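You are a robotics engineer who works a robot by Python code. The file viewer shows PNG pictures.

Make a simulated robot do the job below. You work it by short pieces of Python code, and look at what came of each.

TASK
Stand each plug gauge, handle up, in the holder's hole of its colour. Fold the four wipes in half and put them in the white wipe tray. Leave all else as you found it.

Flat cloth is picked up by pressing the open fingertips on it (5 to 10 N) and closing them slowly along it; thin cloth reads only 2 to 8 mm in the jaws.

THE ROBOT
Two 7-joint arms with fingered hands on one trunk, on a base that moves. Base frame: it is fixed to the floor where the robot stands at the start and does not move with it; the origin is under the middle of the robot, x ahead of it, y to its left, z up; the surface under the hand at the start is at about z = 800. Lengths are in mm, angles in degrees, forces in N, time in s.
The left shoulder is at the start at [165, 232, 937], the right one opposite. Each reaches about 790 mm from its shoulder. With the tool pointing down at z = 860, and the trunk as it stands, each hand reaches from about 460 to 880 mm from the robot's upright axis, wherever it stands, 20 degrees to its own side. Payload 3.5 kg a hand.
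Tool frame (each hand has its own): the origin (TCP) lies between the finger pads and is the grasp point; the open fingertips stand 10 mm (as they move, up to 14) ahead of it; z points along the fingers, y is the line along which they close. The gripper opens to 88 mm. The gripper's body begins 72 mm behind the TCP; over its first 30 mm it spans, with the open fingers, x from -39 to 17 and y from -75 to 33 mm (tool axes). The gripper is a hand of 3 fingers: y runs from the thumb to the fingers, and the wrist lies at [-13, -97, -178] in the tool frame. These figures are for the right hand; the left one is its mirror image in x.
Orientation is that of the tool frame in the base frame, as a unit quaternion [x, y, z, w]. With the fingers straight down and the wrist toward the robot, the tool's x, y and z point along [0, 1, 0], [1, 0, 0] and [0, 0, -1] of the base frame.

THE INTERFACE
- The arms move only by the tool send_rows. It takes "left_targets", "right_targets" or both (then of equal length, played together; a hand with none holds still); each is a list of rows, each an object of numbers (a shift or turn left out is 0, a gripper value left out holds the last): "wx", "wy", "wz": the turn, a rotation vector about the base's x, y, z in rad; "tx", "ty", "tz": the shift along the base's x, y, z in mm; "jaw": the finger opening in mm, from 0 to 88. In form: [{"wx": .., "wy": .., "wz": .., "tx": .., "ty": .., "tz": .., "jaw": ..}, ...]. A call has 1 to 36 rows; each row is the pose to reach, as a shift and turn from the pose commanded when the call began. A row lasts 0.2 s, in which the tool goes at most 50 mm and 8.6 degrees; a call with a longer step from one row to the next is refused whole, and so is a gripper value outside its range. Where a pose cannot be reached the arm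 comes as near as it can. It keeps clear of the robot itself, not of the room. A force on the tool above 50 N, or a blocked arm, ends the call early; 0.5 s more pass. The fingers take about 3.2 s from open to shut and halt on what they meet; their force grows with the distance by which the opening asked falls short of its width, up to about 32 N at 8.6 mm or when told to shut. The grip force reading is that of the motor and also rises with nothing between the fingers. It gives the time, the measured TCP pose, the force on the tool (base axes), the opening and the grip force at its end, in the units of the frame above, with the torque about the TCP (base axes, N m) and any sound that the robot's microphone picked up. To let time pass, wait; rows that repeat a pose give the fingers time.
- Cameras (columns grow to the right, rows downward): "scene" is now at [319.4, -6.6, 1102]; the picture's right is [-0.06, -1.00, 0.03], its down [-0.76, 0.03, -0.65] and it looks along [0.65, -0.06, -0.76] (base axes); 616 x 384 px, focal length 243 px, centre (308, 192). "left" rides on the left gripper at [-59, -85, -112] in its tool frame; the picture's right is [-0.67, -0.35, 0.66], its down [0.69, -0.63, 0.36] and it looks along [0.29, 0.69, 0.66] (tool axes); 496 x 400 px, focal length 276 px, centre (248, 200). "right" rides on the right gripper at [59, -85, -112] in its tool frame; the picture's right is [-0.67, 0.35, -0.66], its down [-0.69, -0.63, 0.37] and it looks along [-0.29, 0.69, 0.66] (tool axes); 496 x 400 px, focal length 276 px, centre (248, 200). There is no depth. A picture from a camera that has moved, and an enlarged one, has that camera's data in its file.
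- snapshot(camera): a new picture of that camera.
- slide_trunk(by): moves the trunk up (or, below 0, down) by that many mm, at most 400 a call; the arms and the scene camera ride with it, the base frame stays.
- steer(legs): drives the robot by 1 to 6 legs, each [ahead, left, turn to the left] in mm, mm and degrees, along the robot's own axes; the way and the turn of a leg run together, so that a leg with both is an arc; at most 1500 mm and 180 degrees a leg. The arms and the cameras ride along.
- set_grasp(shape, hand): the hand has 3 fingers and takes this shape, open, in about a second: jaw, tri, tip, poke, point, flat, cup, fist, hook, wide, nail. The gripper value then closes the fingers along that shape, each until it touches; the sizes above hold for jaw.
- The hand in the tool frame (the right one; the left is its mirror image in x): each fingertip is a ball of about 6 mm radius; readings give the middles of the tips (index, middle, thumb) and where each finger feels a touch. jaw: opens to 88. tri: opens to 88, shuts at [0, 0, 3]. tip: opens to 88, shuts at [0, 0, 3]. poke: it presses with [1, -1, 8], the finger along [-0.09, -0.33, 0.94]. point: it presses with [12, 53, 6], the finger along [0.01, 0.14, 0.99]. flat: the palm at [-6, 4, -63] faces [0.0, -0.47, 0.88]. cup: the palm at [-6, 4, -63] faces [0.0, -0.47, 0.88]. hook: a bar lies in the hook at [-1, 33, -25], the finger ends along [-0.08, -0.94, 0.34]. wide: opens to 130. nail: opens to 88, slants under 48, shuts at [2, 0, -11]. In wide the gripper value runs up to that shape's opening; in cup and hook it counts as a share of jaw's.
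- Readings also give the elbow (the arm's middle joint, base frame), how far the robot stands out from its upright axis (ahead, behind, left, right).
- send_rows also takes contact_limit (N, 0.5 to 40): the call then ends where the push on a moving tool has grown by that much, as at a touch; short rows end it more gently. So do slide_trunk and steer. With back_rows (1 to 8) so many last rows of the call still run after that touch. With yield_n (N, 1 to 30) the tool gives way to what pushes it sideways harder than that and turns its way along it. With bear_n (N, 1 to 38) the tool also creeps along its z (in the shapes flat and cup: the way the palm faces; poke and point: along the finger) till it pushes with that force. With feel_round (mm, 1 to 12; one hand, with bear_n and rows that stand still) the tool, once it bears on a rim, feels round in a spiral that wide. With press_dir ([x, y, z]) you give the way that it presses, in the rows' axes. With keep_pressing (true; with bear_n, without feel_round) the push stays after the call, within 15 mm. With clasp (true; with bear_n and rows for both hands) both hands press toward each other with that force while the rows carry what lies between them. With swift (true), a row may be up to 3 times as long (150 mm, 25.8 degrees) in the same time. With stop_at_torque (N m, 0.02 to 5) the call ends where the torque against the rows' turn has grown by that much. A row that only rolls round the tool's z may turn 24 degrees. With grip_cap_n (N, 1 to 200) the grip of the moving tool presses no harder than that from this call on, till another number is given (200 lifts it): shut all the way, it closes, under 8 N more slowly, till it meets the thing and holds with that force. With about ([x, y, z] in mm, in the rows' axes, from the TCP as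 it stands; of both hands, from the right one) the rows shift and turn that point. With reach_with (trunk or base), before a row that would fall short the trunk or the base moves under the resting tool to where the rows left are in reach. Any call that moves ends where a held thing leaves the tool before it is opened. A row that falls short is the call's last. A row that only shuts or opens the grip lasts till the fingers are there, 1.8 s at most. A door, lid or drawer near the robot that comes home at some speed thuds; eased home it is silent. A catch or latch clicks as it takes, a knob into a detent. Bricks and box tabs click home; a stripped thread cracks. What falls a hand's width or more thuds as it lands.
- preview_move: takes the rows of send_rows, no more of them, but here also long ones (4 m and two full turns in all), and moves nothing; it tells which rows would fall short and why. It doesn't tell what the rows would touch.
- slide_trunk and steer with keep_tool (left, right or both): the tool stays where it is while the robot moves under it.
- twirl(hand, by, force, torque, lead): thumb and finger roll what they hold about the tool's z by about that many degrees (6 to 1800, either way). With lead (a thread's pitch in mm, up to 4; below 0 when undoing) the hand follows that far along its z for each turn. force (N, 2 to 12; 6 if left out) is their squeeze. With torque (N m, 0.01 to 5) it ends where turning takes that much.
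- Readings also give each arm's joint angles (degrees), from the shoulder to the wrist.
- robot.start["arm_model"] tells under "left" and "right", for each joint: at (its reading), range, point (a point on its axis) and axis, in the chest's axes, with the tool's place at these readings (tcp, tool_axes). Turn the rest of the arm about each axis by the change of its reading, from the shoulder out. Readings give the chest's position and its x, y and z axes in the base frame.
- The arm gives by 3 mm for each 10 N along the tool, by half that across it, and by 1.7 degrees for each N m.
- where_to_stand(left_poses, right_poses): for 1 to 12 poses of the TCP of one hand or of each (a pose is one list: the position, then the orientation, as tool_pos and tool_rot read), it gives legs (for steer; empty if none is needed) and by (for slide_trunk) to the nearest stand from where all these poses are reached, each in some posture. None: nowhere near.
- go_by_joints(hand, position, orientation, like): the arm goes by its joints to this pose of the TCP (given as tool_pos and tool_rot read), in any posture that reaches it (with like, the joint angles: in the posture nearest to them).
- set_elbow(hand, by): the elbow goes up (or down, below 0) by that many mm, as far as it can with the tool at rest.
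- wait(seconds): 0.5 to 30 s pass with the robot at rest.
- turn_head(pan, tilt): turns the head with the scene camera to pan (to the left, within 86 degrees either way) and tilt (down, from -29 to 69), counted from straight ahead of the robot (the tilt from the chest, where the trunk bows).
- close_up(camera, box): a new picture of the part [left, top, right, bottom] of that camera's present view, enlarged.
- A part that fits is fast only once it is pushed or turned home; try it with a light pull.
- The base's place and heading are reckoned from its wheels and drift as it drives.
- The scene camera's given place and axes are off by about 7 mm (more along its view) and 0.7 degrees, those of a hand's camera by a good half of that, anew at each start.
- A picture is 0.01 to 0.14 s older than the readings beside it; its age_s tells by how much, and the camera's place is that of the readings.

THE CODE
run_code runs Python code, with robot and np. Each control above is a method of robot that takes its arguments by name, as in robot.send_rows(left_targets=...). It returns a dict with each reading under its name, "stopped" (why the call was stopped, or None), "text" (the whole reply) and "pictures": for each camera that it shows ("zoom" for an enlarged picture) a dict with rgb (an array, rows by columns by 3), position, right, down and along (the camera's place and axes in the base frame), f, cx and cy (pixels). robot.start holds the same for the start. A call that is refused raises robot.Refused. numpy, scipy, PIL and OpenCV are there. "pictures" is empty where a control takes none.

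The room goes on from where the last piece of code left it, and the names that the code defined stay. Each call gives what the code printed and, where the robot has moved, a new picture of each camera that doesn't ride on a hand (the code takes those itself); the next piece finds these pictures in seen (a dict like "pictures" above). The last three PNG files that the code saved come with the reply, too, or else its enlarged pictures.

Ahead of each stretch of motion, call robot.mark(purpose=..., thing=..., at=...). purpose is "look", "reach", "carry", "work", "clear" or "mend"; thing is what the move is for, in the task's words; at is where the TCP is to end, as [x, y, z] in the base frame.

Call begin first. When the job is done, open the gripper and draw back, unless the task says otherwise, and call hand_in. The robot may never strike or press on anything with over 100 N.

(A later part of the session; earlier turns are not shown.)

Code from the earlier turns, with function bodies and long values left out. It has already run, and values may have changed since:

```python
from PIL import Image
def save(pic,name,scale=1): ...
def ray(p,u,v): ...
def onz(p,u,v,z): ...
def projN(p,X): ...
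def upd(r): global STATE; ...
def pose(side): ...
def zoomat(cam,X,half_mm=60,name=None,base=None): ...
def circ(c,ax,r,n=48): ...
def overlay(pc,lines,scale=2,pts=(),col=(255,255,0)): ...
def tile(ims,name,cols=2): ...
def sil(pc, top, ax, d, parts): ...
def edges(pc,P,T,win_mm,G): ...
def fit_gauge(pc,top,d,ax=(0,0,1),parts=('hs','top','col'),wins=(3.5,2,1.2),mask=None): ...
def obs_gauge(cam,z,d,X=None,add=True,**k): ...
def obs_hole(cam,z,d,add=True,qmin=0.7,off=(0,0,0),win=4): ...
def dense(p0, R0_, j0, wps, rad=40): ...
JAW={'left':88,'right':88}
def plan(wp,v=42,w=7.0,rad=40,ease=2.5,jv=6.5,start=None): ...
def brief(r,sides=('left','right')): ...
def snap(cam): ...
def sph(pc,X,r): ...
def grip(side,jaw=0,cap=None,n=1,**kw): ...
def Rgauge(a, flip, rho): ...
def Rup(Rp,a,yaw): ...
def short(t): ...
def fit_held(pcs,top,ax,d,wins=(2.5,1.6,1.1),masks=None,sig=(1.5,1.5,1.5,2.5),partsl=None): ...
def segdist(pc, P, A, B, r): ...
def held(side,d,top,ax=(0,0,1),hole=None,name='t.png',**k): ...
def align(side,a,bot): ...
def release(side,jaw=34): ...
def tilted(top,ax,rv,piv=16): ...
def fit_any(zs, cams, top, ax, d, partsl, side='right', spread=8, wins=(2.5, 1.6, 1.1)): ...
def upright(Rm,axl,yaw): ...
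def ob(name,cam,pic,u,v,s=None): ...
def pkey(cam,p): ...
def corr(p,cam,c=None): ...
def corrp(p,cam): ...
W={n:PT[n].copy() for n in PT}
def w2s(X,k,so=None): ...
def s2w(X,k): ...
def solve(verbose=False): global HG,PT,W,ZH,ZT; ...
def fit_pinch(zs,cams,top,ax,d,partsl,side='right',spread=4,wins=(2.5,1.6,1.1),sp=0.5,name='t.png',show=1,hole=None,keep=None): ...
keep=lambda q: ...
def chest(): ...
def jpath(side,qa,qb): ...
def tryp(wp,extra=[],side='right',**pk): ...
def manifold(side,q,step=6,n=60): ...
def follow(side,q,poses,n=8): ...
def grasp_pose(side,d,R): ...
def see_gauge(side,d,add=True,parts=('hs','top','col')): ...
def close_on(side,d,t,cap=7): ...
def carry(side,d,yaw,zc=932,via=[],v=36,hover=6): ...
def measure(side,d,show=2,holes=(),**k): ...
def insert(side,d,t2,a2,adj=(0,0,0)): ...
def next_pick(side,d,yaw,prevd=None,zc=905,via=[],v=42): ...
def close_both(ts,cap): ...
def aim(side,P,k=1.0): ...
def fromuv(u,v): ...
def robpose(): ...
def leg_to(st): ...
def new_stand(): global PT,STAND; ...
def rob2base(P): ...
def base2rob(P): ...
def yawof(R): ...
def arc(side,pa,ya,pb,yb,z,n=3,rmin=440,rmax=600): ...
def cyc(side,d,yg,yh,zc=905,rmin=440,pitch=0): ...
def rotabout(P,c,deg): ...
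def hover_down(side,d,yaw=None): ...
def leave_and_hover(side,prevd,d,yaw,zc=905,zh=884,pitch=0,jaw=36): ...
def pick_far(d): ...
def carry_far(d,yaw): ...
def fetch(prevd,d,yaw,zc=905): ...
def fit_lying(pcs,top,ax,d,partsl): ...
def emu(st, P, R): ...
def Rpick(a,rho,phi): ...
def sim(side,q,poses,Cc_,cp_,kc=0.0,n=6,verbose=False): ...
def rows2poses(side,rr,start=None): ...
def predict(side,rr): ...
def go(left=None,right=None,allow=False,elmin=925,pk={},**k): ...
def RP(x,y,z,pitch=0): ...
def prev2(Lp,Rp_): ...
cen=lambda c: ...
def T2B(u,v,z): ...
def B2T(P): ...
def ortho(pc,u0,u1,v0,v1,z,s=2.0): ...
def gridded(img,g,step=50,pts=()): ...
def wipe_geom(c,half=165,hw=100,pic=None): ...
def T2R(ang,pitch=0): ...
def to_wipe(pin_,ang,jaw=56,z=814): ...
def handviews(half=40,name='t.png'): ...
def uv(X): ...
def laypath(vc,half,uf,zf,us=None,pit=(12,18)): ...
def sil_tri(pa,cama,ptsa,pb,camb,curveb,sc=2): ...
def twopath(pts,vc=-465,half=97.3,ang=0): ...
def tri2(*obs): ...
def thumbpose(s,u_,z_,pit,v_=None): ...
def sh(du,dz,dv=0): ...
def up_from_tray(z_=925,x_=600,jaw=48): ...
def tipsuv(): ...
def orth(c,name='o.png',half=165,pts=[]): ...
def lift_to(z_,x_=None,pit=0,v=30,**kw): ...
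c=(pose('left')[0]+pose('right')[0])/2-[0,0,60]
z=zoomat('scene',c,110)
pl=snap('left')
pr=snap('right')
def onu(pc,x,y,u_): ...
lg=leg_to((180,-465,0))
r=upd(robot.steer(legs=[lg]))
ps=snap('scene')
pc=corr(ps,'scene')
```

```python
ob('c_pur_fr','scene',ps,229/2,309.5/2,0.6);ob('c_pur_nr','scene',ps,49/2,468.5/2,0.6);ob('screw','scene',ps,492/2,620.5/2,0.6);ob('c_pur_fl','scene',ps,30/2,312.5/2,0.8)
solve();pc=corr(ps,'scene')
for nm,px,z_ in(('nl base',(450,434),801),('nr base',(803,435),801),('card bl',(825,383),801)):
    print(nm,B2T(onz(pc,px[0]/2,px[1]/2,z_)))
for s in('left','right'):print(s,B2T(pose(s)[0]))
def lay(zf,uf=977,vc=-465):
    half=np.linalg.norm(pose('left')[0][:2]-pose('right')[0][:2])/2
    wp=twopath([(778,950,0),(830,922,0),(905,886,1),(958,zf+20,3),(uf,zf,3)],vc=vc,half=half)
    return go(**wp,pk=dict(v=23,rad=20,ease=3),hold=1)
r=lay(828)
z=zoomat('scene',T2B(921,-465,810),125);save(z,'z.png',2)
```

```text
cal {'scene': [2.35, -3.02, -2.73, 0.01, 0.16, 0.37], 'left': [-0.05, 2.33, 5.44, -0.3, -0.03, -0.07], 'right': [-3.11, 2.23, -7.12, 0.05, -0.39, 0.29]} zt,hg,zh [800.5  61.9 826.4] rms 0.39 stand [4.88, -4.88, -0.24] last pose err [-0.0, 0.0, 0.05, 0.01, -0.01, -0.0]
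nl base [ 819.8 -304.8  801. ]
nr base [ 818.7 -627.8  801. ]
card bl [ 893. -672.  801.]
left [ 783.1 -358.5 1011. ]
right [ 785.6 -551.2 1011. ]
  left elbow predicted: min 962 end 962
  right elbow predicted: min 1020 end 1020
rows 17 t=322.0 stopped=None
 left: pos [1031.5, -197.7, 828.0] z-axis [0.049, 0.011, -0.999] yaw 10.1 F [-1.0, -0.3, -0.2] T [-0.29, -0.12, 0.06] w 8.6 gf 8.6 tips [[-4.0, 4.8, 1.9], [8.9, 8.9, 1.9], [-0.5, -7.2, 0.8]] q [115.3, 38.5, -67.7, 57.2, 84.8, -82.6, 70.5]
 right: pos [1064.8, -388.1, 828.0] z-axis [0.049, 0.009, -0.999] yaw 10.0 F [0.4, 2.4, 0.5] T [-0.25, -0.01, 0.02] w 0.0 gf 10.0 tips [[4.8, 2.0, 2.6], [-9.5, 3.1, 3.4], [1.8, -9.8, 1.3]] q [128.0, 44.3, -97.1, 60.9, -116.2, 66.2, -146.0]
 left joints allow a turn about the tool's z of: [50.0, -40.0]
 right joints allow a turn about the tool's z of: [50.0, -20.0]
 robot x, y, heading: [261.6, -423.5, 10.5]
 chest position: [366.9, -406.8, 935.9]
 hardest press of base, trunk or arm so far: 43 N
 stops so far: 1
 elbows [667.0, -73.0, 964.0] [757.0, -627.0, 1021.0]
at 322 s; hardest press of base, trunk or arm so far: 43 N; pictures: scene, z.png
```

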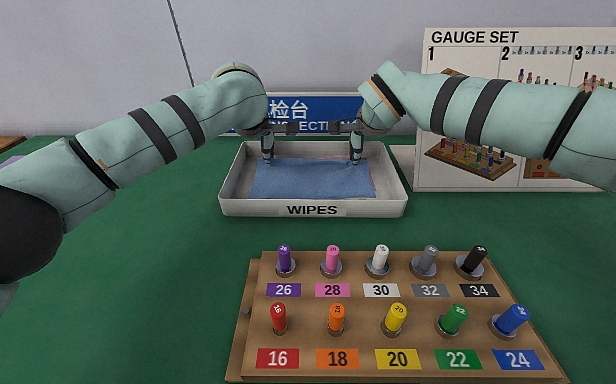

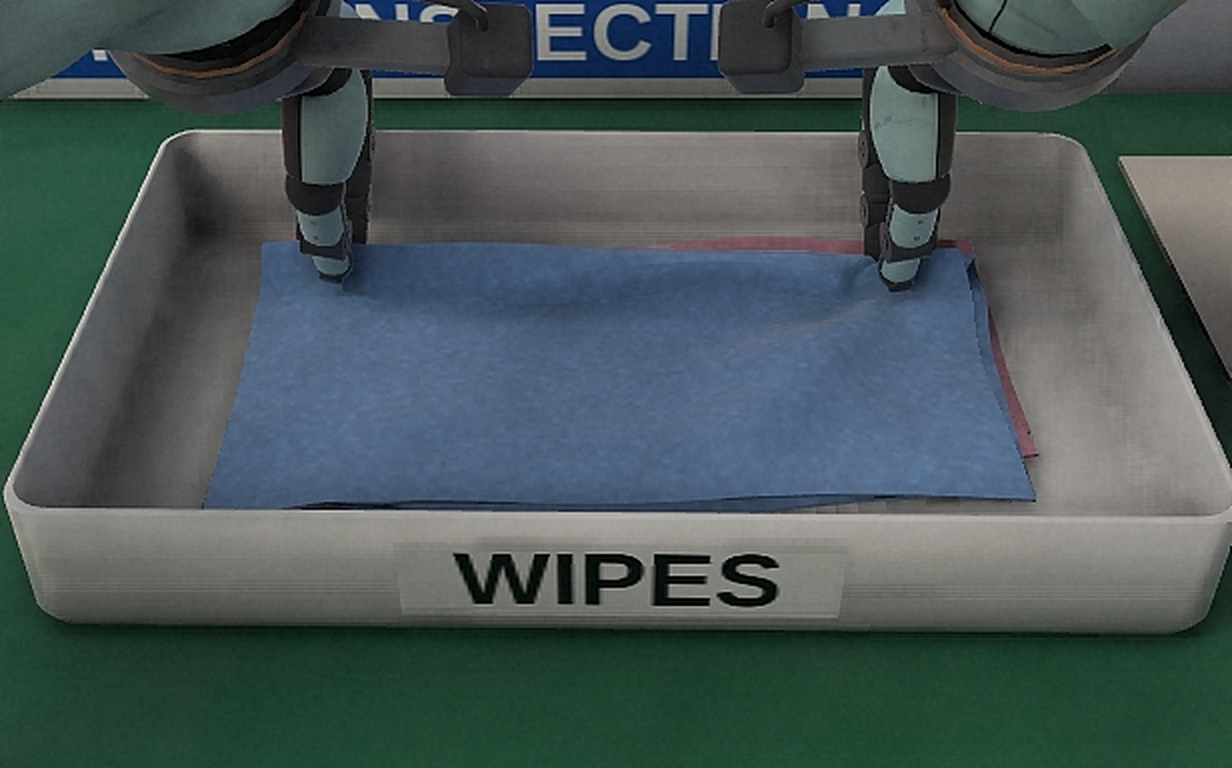

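```python
robot.mark(purpose='clear',thing='blue wipe',at=[float(x) for x in RP(600,-100,925)[0]])
r=upd(robot.send_rows(left_targets=[dict(jaw=18)],right_targets=[dict(jaw=18)]));JAW.update(left=18,right=18);brief(r)
z=zoomat('scene',T2B(941,-465,810),105);save(z,'a.png',2)
assert min(r['left_gripper_width'],r['right_gripper_width'])>13
r=up_from_tray()
z=zoomat('scene',T2B(931,-465,810),125);save(z,'z.png',2)
```

```text
t=323.0 stopped=None
 left: pos [1031.6, -197.6, 828.0] z-axis [0.049, 0.011, -0.999] yaw 10.1 F [-1.1, -0.2, -0.1] T [-0.28, -0.13, 0.07] w 17.8 gf 0.0 tips [[-4.9, 15.1, 3.1], [9.2, 15.3, 3.2], [-0.4, -16.2, 2.5]] q [115.3, 38.5, -67.7, 57.2, 84.8, -82.7, 70.5]
 right: pos [1064.7, -387.5, 828.3] z-axis [0.049, 0.009, -0.999] yaw 10.1 F [-0.2, 1.9, 0.0] T [-0.28, -0.12, -0.03] w 19.5 gf 0.1 tips [[4.7, 15.3, 2.5], [-9.2, 15.3, 3.5], [0.7, -15.7, 2.3]] q [128.0, 44.3, -97.1, 60.8, -116.2, 66.3, -146.1]
 left_mean force: [-1.08, -0.24, -0.15]
 right_mean force: [-0.16, 2.03, 0.1]
 left joints allow a turn about the tool's z of: [50.0, -40.0]
 right joints allow a turn about the tool's z of: [50.0, -20.0]
 robot x, y, heading: [261.6, -423.5, 10.5]
 chest position: [367.0, -406.7, 935.9]
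 hardest press of base, trunk or arm so far: 43 N
 stops so far: 1
  left elbow predicted: min 966 end 1044
  right elbow predicted: min 1024 end 1114
rows 10 t=325.6 stopped=None
 left: pos [832.8, -215.7, 925.5] z-axis [0.008, -0.006, -1.0] yaw 10.7 F [-0.9, -0.2, -1.4] T [-0.19, -0.16, 0.04] w 46.2 gf 0.1 tips [[-5.6, 28.9, 2.9], [8.8, 30.3, 3.4], [1.2, -30.1, 3.0]] q [127.8, 64.5, -69.3, 109.1, 112.4, -108.7, 108.6]
 right: pos [870.2, -412.2, 924.7] z-axis [0.005, 0.003, -1.0] yaw 10.3 F [0.7, 1.1, 0.7] T [-0.1, 0.04, 0.0] w 45.9 gf 0.1 tips [[5.0, 30.1, 2.3], [-9.3, 29.4, 2.5], [-0.1, -30.4, 2.6]] q [149.0, 65.1, -97.5, 108.6, -118.9, 87.7, -129.4]
 left joints allow a turn about the tool's z of: [110.0, -80.0]
 right joints allow a turn about the tool's z of: [130.0, -30.0]
 robot x, y, heading: [261.6, -423.5, 10.5]
 chest position: [366.2, -406.8, 935.4]
 hardest press of base, trunk or arm so far: 43 N
 stops so far: 1
 elbows [589.0, 23.0, 1046.0] [695.0, -721.0, 1114.0]
at 326 s; hardest press of base, trunk or arm so far: 43 N; pictures: scene, a.png, z.png
```

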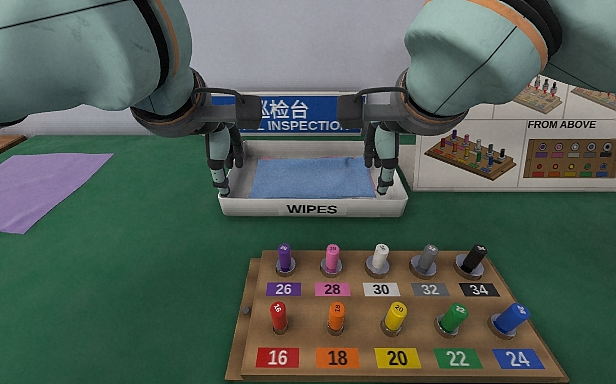

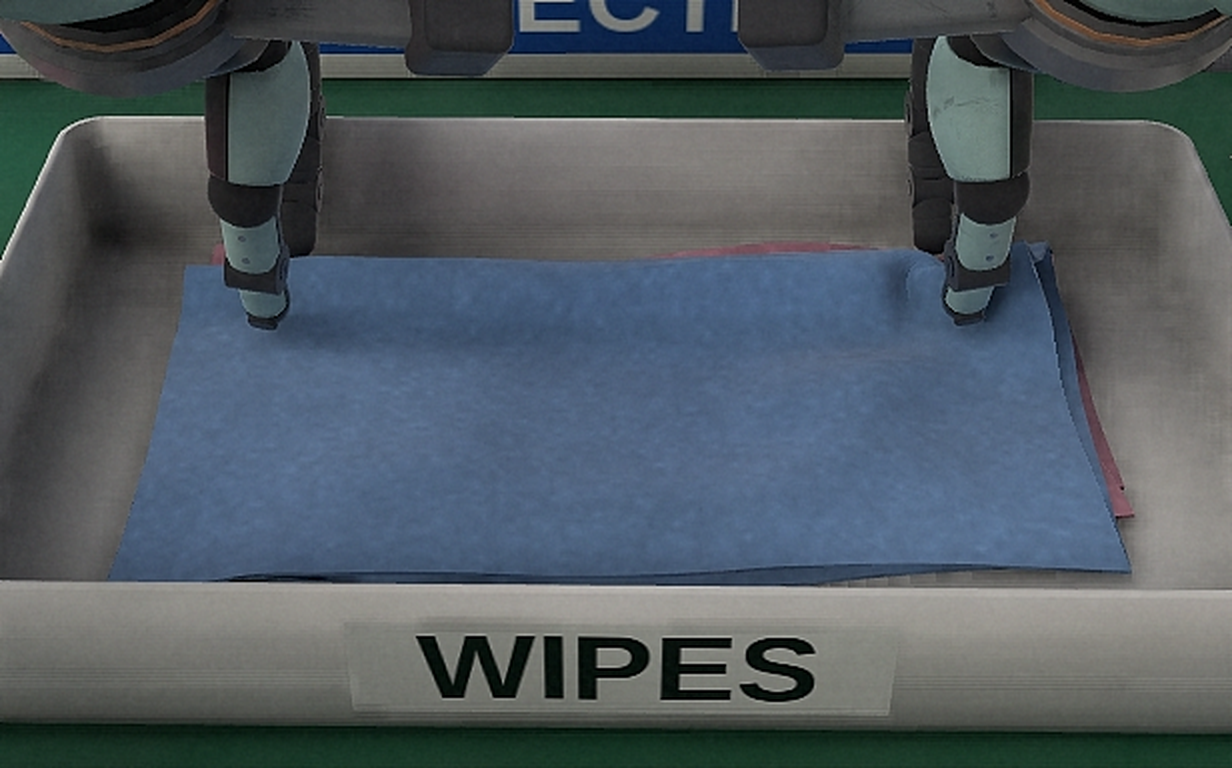

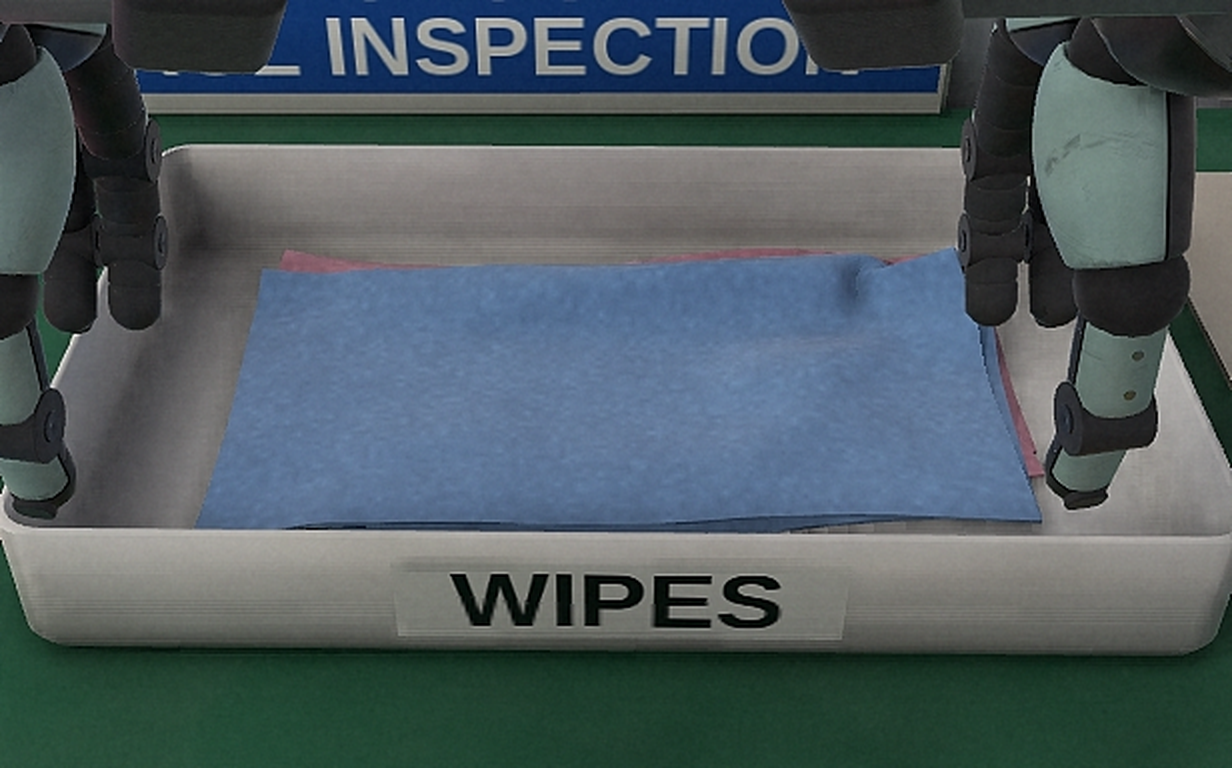

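```python
robot.mark(purpose='reach',thing='yellow wipe',at=[float(x) for x in T2B(578,58,811)])
lg=leg_to((-15,150,0));print(lg);r=upd(robot.steer(legs=[lg]));brief(r);assert not r['stopped']
new_stand()
ps=snap('scene');save(ps,'a_scene.png',2);pc=corr(ps,'scene')
for n in W:
    if n.startswith('c_y') or n.startswith('c_pur') or 'screw' in n: print(n,np.round(2*projN(pc,PT[n]),1))
```

```text
[-190.44772972216404, 608.4454629457701, -0.5763612767177442]
t=329.5 stopped=None
 left: pos [533.4, 351.8, 925.3] z-axis [0.006, -0.002, -1.0] yaw 10.1 F [-1.8, -0.4, -1.3] T [-0.33, -0.39, 0.19] w 46.2 gf 0.0 tips [[-5.6, 28.9, 2.9], [8.8, 30.3, 3.4], [1.2, -30.1, 3.0]] q [127.9, 64.4, -69.4, 109.0, 112.6, -108.9, 108.5]
 right: pos [568.2, 154.3, 925.1] z-axis [0.006, 0.0, -1.0] yaw 9.8 F [0.3, 1.9, -0.5] T [-0.32, -0.02, -0.1] w 45.9 gf 0.2 tips [[5.0, 30.1, 2.3], [-9.3, 29.4, 2.5], [-0.1, -30.4, 2.6]] q [149.1, 65.2, -97.5, 108.7, -118.9, 87.8, -129.4]
 robot x, y, heading: [-37.8, 149.1, 9.9]
 chest position: [65.0, 164.9, 935.5]
 hardest press of base, trunk or arm so far: 43 N
 stops so far: 1
c_pur_fl [530.9 244.2]
c_pur_fr [691.  241.6]
c_pur_nl [507.5 340.6]
c_pur_nr [722.9 335.5]
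c_yel_fl [506.1 364.5]
c_yel_fr [741.4 373.7]
c_yel_nr [792.1 630.4]
screw [1180.2  404. ]
at 330 s; hardest press of base, trunk or arm so far: 43 N; pictures: scene, a_scene.png
```

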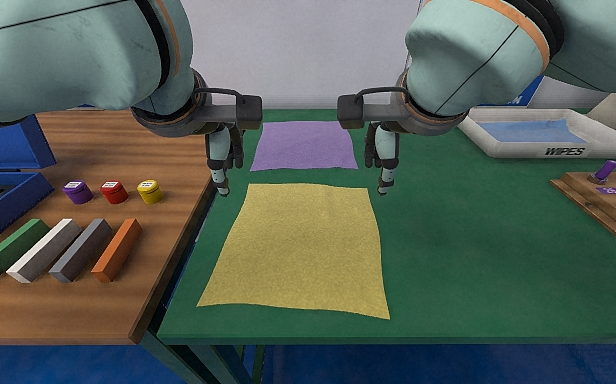

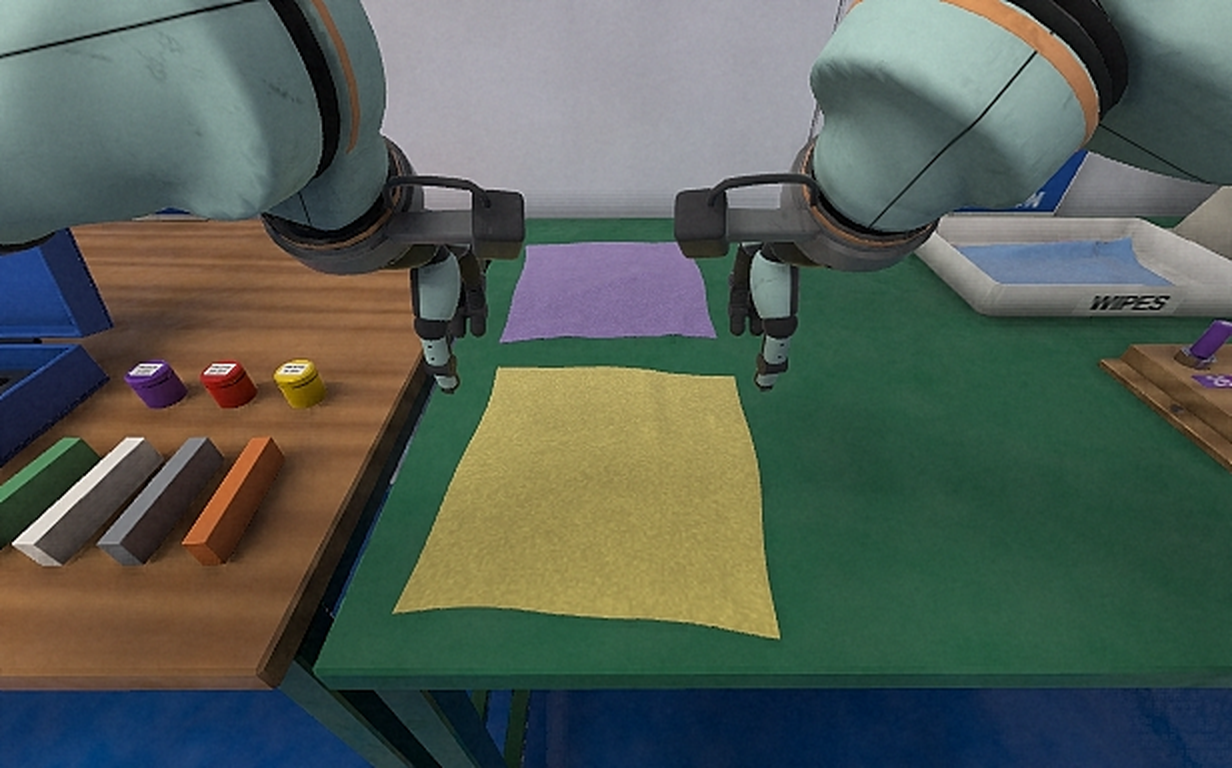

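```python
ob('c_yel_fl','scene',ps,497/2,367.5/2,0.6);ob('c_yel_fr','scene',ps,735/2,377.5/2,0.6);ob('c_yel_nr','scene',ps,780.5/2,638.5/2,0.6);ob('c_pur_nl','scene',ps,500/2,342.5/2,0.6);ob('c_pur_nr','scene',ps,716/2,338/2,0.6);ob('screw','scene',ps,1176/2,408.5/2,0.8)
solve()
pin_,ang_,im=wipe_geom((586,156),hw=98);(im if hasattr(im,'save') else Image.fromarray(im)).save('o.png')
ps_yellow=ps
```

```text
cal {'scene': [2.33, -3.02, -2.73, 0.01, 0.16, 0.37], 'left': [-0.04, 2.33, 5.44, -0.3, -0.04, -0.07], 'right': [-3.11, 2.23, -7.11, 0.05, -0.38, 0.29]} zt,hg,zh [800.5  61.9 826.4] rms 0.39 stand [0.88, 4.67, -0.31] last pose err [-0.0, -0.0, 0.02, -0.0, -0.0, 0.0]
centre [589.3 153.1] angle -4.2 size 260.5576951463917 248.0661454128717 mid width 251 pinch [array([595.3, 249.1]), array([579.5,  53.7])]
at 330 s; hardest press of base, trunk or arm so far: 43 N; pictures: o.png
```

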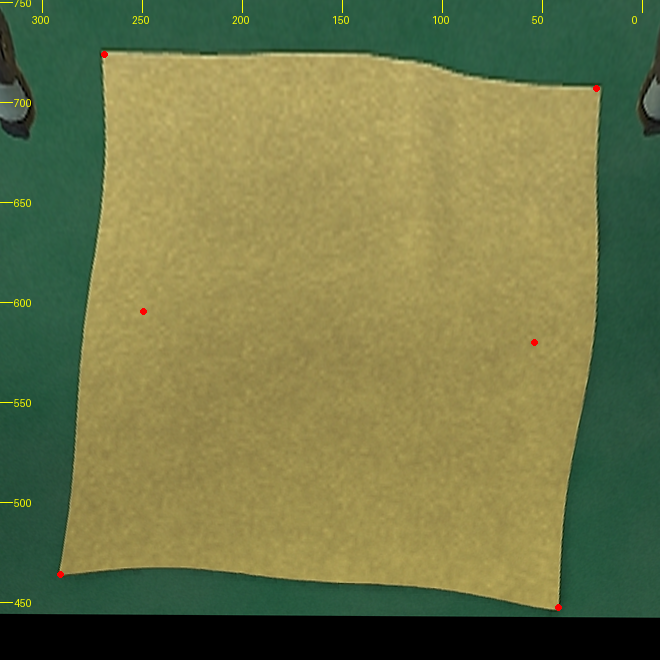

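```python
r=to_wipe(pin_,ang_,jaw=48,z=812.5)
robot.mark(purpose='work',thing='yellow wipe',at=[float(x) for x in T2B(*pin_[1],1012)])
rw=[dict(jaw=48)]*4+[dict(jaw=30)]
r=upd(robot.send_rows(left_targets=rw,right_targets=rw,bear_n=7,grip_cap_n=30));JAW.update(left=30,right=30);brief(r)
tipsuv()
handviews(40,'t.png');orth((589,153))
```

```text
left elbow predicted: min 980 end 980
  right elbow predicted: min 1074 end 1074
rows 9 t=331.7 stopped=None
 left: pos [544.1, 351.1, 812.4] z-axis [0.0, 0.0, -1.0] yaw 5.8 F [-1.0, -1.7, -0.9] T [0.0, -0.16, 0.15] w 46.5 gf 0.1 tips [[-5.6, 28.9, 2.9], [8.8, 30.3, 3.4], [1.2, -30.1, 3.0]] q [112.3, 63.1, -70.5, 114.5, 93.4, -97.4, 104.9]
 right: pos [561.8, 157.5, 812.2] z-axis [0.003, 0.0, -1.0] yaw 5.6 F [0.9, 2.2, -0.1] T [-0.38, 0.11, 0.06] w 45.9 gf 0.1 tips [[5.0, 30.1, 2.3], [-9.4, 29.9, 3.3], [-0.1, -30.4, 2.6]] q [138.3, 61.4, -101.6, 117.0, -133.0, 83.8, -109.3]
 left joints allow a turn about the tool's z of: [130.0, -90.0]
 right joints allow a turn about the tool's z of: [320.0, -50.0]
 robot x, y, heading: [-37.7, 149.0, 9.9]
 chest position: [65.3, 164.7, 935.4]
 hardest press of base, trunk or arm so far: 43 N
 stops so far: 1
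 elbows [304.0, 605.0, 981.0] [421.0, -139.0, 1073.0]
t=334.3 stopped=stopped in row 5 (left hand): the held thing left the tool; the commanded pose is now the measured one
 left: pos [543.4, 350.1, 811.0] z-axis [0.003, 0.0, -1.0] yaw 5.7 F [-4.2, -2.1, 3.2] T [-0.09, -0.22, 0.12] w 26.1 gf 0.1 tips [[-5.3, 23.6, 2.4], [8.6, 20.3, 4.2], [-0.2, -19.4, 3.1]] q [112.0, 63.0, -70.5, 114.6, 92.9, -97.2, 105.0]
 right: pos [561.8, 157.9, 811.1] z-axis [0.006, 0.003, -1.0] yaw 5.6 F [1.9, 2.2, -0.7] T [-0.3, 0.07, -0.12] w 15.8 gf 30.1 tips [[2.7, 7.7, 0.7], [-9.8, 8.8, -1.6], [1.1, 2.9, -5.2]] q [138.0, 61.2, -101.7, 116.9, -133.5, 83.6, -109.0]
 left_mean force: [-0.24, -0.9, 5.48]
 right_mean force: [2.45, 1.23, 6.67]
 left joints allow a turn about the tool's z of: [130.0, -90.0]
 right joints allow a turn about the tool's z of: [320.0, -50.0]
 robot x, y, heading: [-37.8, 149.0, 9.9]
 chest position: [64.0, 164.3, 935.6]
 hardest press of base, trunk or arm so far: 43 N
 stops so far: 1
 stopped in row 5 (left hand): the held thing left the tool; the commanded pose is now the measured one
left [[617.8, 240.2, 808.7], [615.5, 254.3, 806.9], [575.3, 248.4, 807.8]]
right [[587.6, 56.8, 810.5], [587.8, 44.3, 812.7], [582.7, 55.6, 816.3]]
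at 336 s; hardest press of base, trunk or arm so far: 43 N; pictures: scene, t.png, o.png
```

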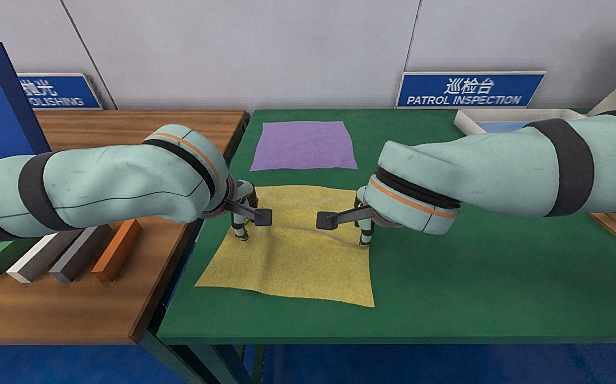

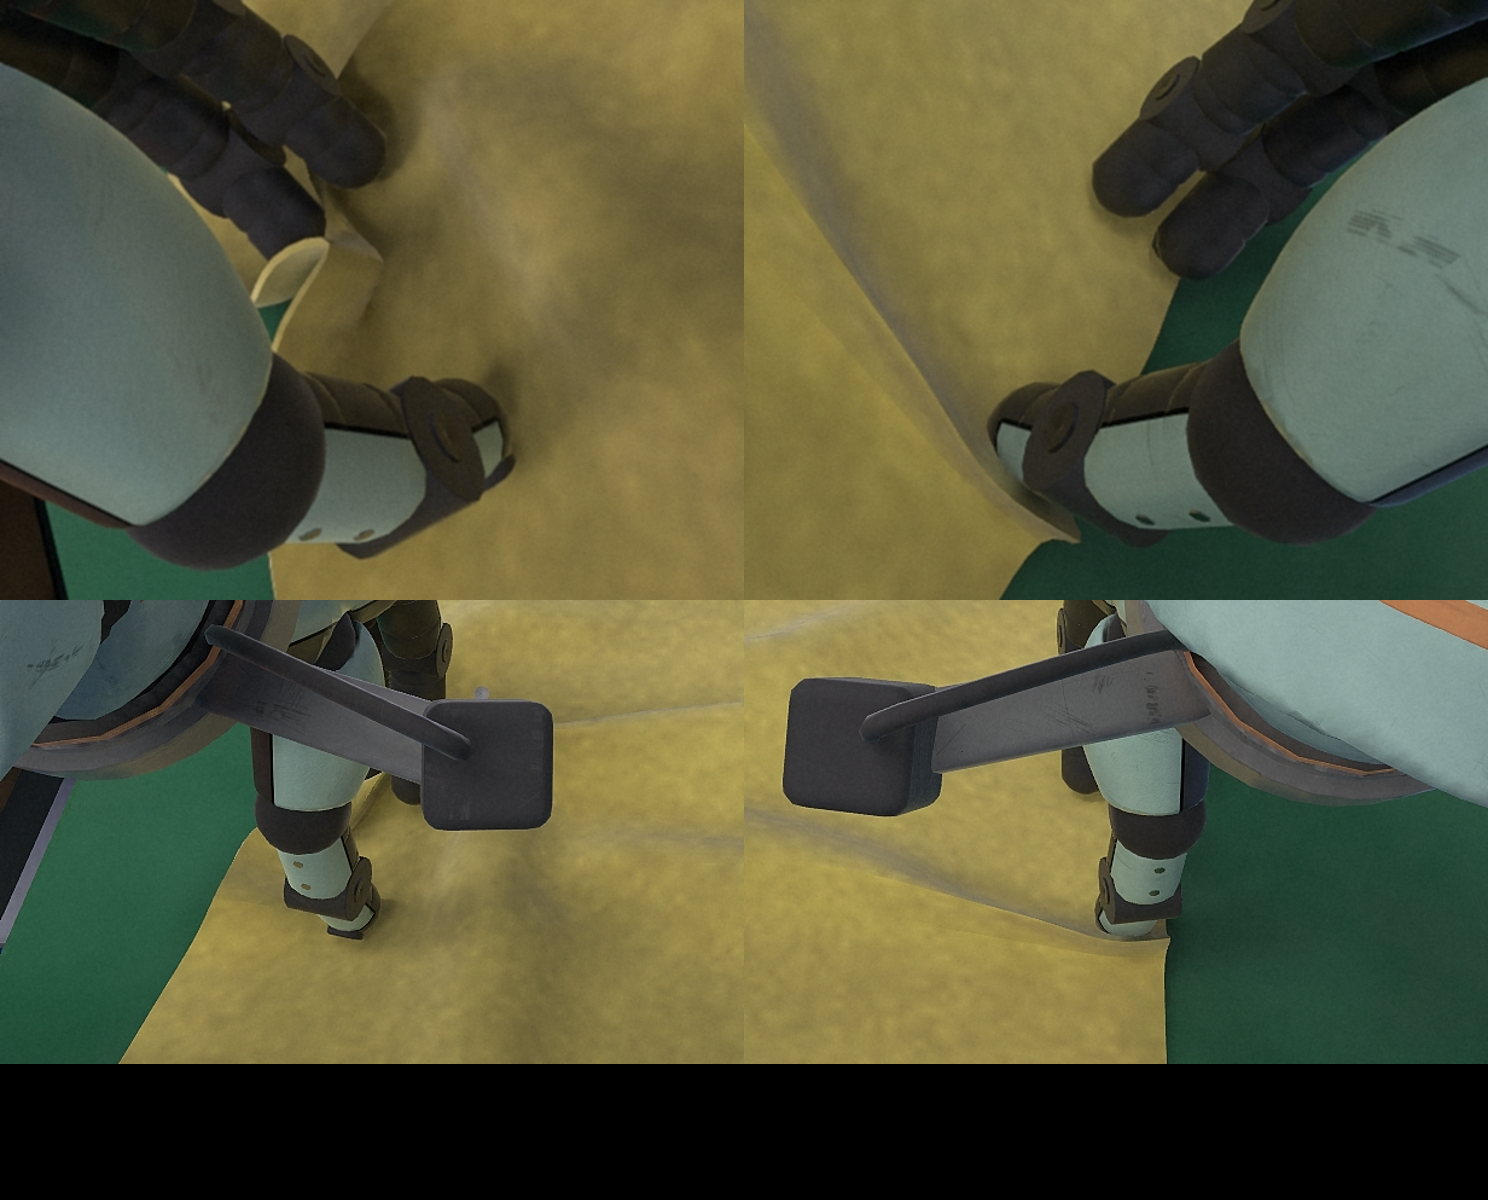

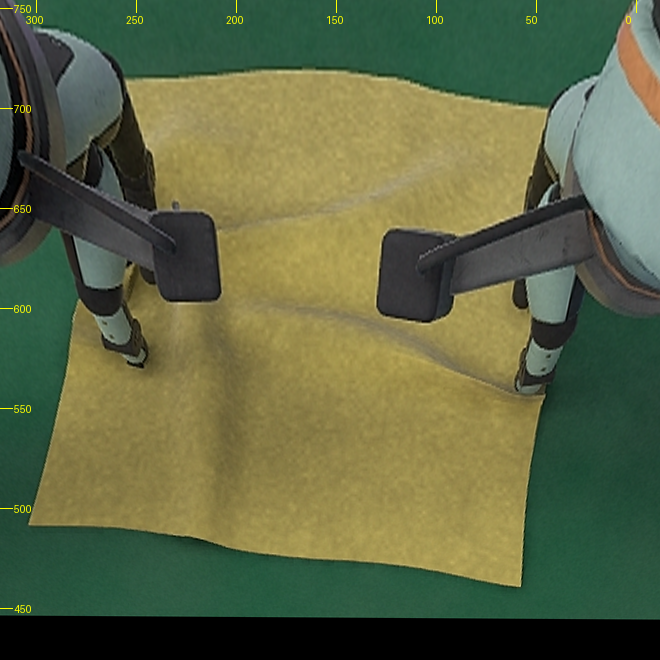

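```python
robot.mark(purpose='mend',thing='yellow wipe',at=[float(x) for x in T2B(580,54,850)])
zs=[3,10,22,34,42]
rw=[dict(tz=k) for k in zs]
r=upd(robot.send_rows(left_targets=rw,right_targets=rw,grip_cap_n=10));brief(r)
handviews(80,'t.png');orth((589,163))
z=zoomat('scene',T2B(589,163,802),125);save(z,'z.png',2)
```

```text
t=338.1 stopped=None
 left: pos [544.9, 350.7, 849.4] z-axis [0.0, 0.0, -1.0] yaw 5.8 F [-0.3, -0.8, -0.7] T [-0.06, -0.07, 0.11] w 30.4 gf 0.1 tips [[-5.6, 20.7, 3.1], [8.0, 20.7, 3.9], [-0.2, -21.1, 2.3]] q [116.8, 63.6, -69.2, 112.6, 99.5, -100.1, 103.7]
 right: pos [563.1, 158.5, 851.3] z-axis [0.006, 0.0, -1.0] yaw 5.6 F [-0.8, 0.6, -0.3] T [-0.17, -0.1, 0.13] w 31.4 gf 0.0 tips [[5.3, 20.3, 2.8], [-8.4, 20.7, 2.5], [-0.1, -22.3, 2.3]] q [142.3, 62.5, -99.9, 114.9, -128.3, 86.1, -114.7]
 left joints allow a turn about the tool's z of: [120.0, -90.0]
 right joints allow a turn about the tool's z of: [320.0, -50.0]
 robot x, y, heading: [-37.7, 149.0, 9.9]
 chest position: [65.4, 164.7, 935.4]
 hardest press of base, trunk or arm so far: 43 N
 stops so far: 1
at 338 s; hardest press of base, trunk or arm so far: 43 N; pictures: scene, t.png, o.png, z.png
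```

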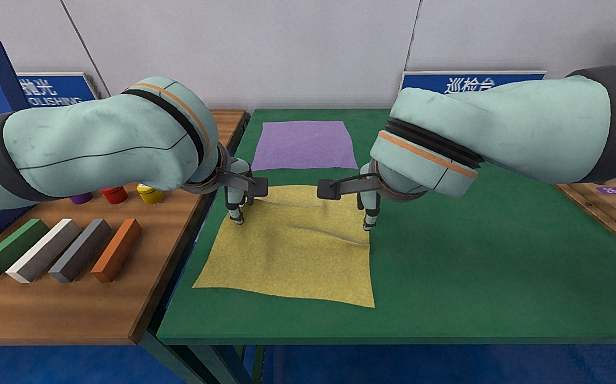

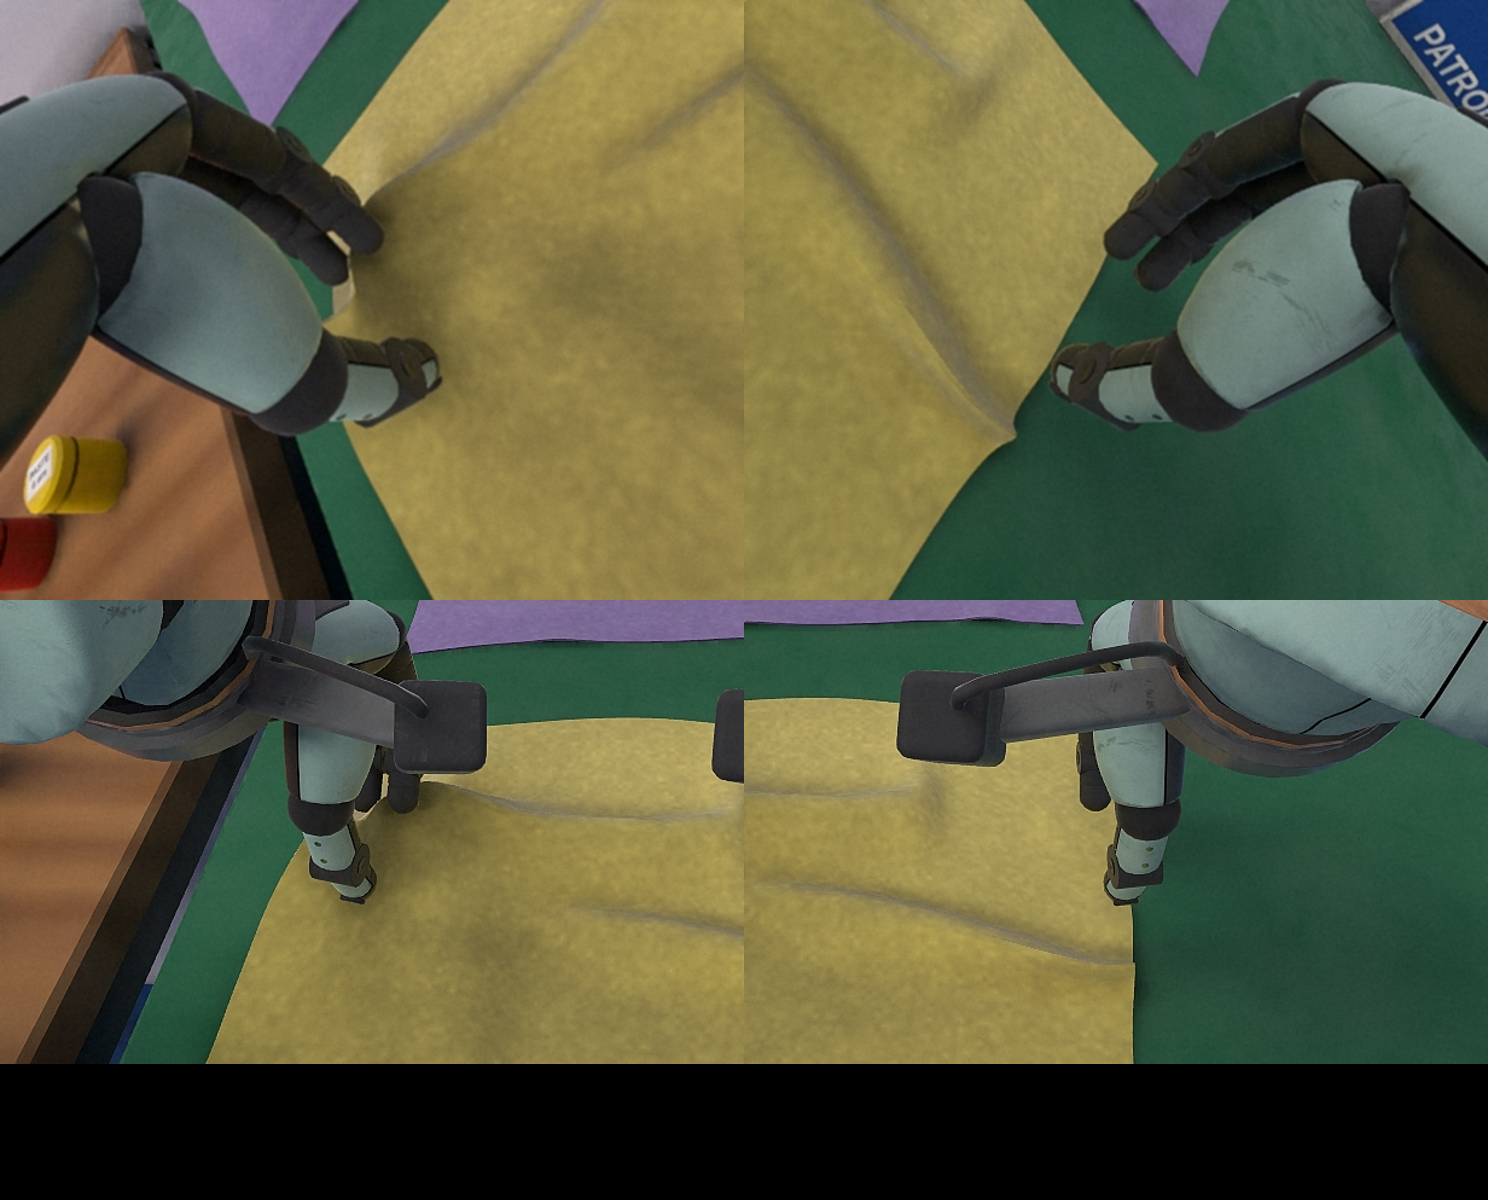

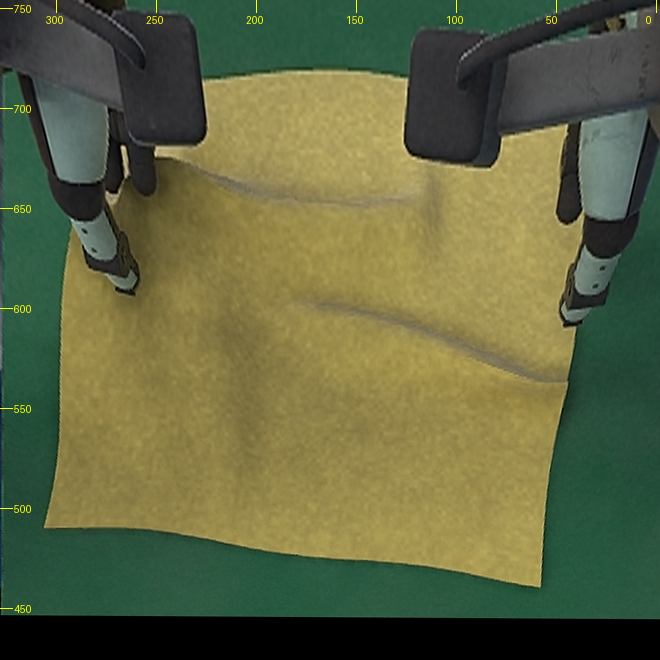

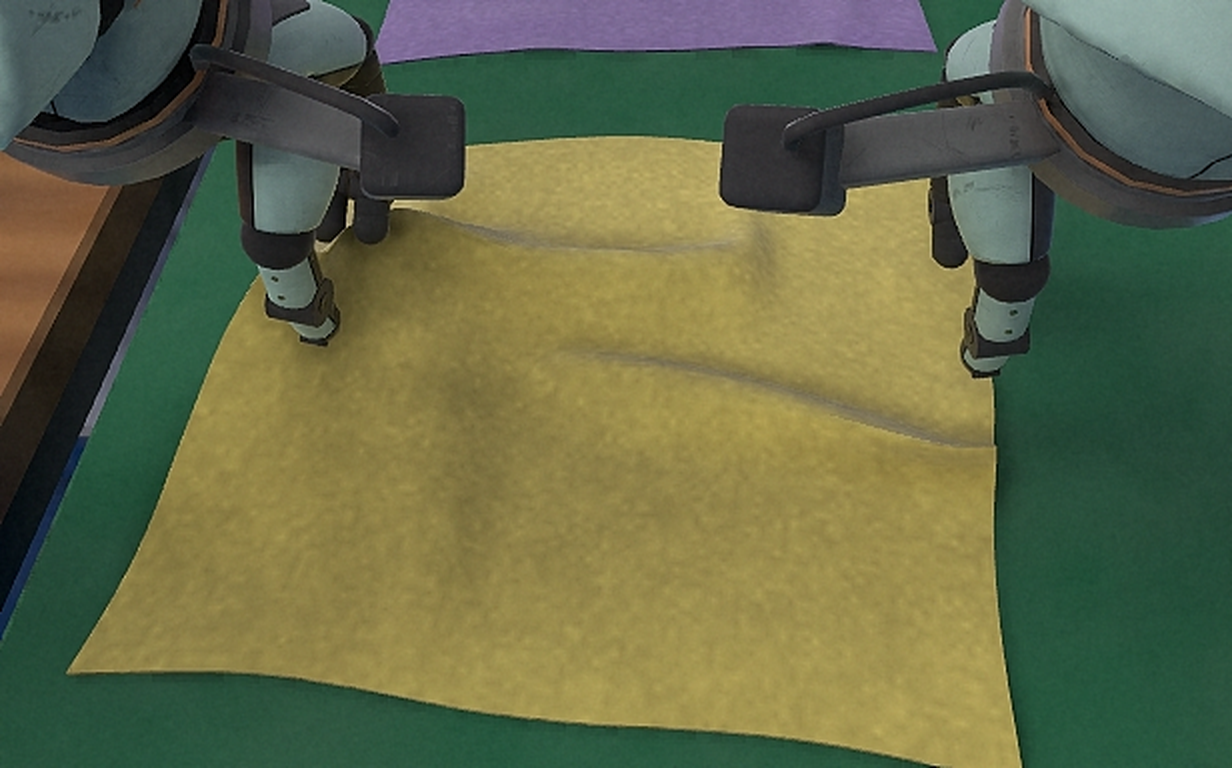

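```python
p_,R_=pose('left');X=p_+R_@np.array([0,21,0])
save(zoomat('left',X,28),'a.png',2);save(zoomat('scene',X,28),'b.png',2)
tipsuv()
```

```text
left [[616.4, 240.5, 846.3], [617.4, 254.0, 845.5], [575.1, 248.8, 847.1]]
right [[601.8, 58.8, 848.6], [601.1, 45.1, 848.9], [558.9, 56.6, 848.9]]
at 338 s; hardest press of base, trunk or arm so far: 43 N; pictures: a.png, b.png
```

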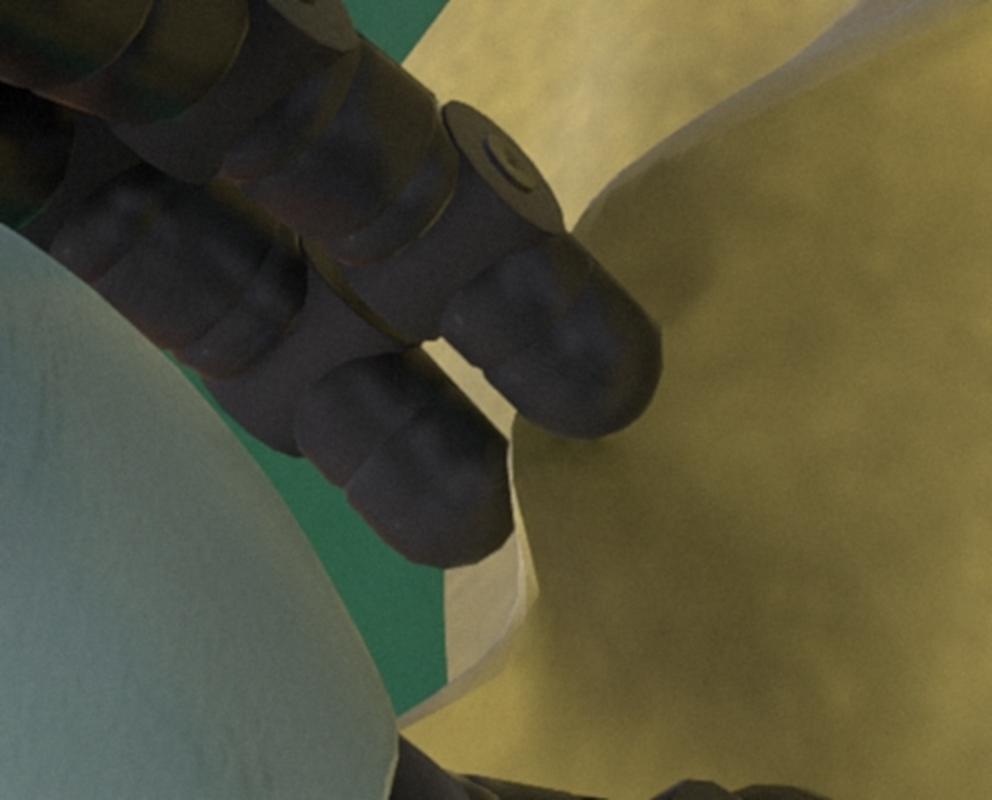

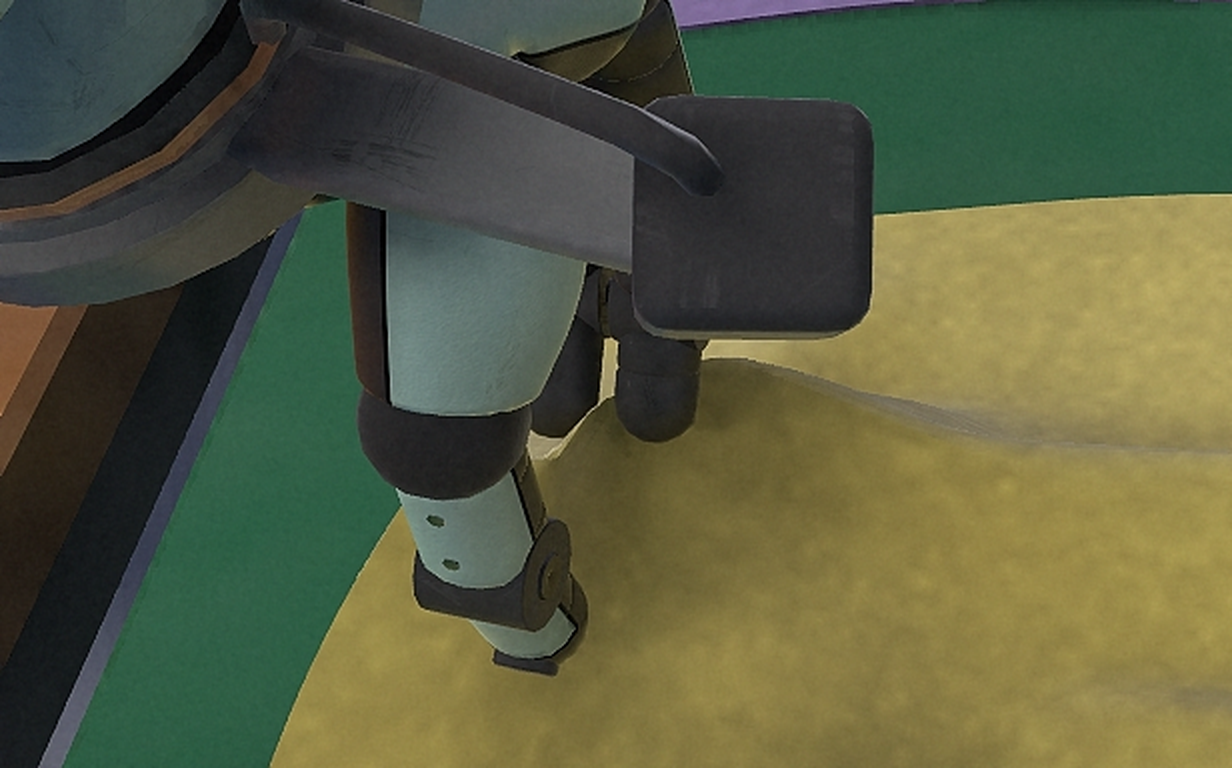

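```python
r=upd(robot.send_rows(left_targets=[sh(-1,-3,5),sh(-4,-9,14),sh(-5,-13,20)]))
r=upd(robot.set_grasp(shape='tip',hand='left'));JAW['left']=88;brief(r,['left'])
handviews(80,'t.png');orth((589,163))
```

```text
t=340.1 stopped=None
 left: pos [537.2, 370.2, 836.4] z-axis [0.0, 0.0, -1.0] yaw 5.8 F [-0.4, -1.6, -1.4] T [-0.01, -0.26, 0.24] w 77.2 gf 0.1 tips [[0.4, 48.7, 2.2], [7.5, -4.2, -36.2], [-0.2, -49.6, 1.2]] q [113.8, 67.3, -68.7, 115.6, 97.5, -97.9, 102.2]
 robot x, y, heading: [-37.7, 149.0, 9.9]
 chest position: [65.2, 164.8, 935.4]
 hardest press of base, trunk or arm so far: 43 N
 stops so far: 1
at 340 s; hardest press of base, trunk or arm so far: 43 N; pictures: scene, t.png, o.png
```

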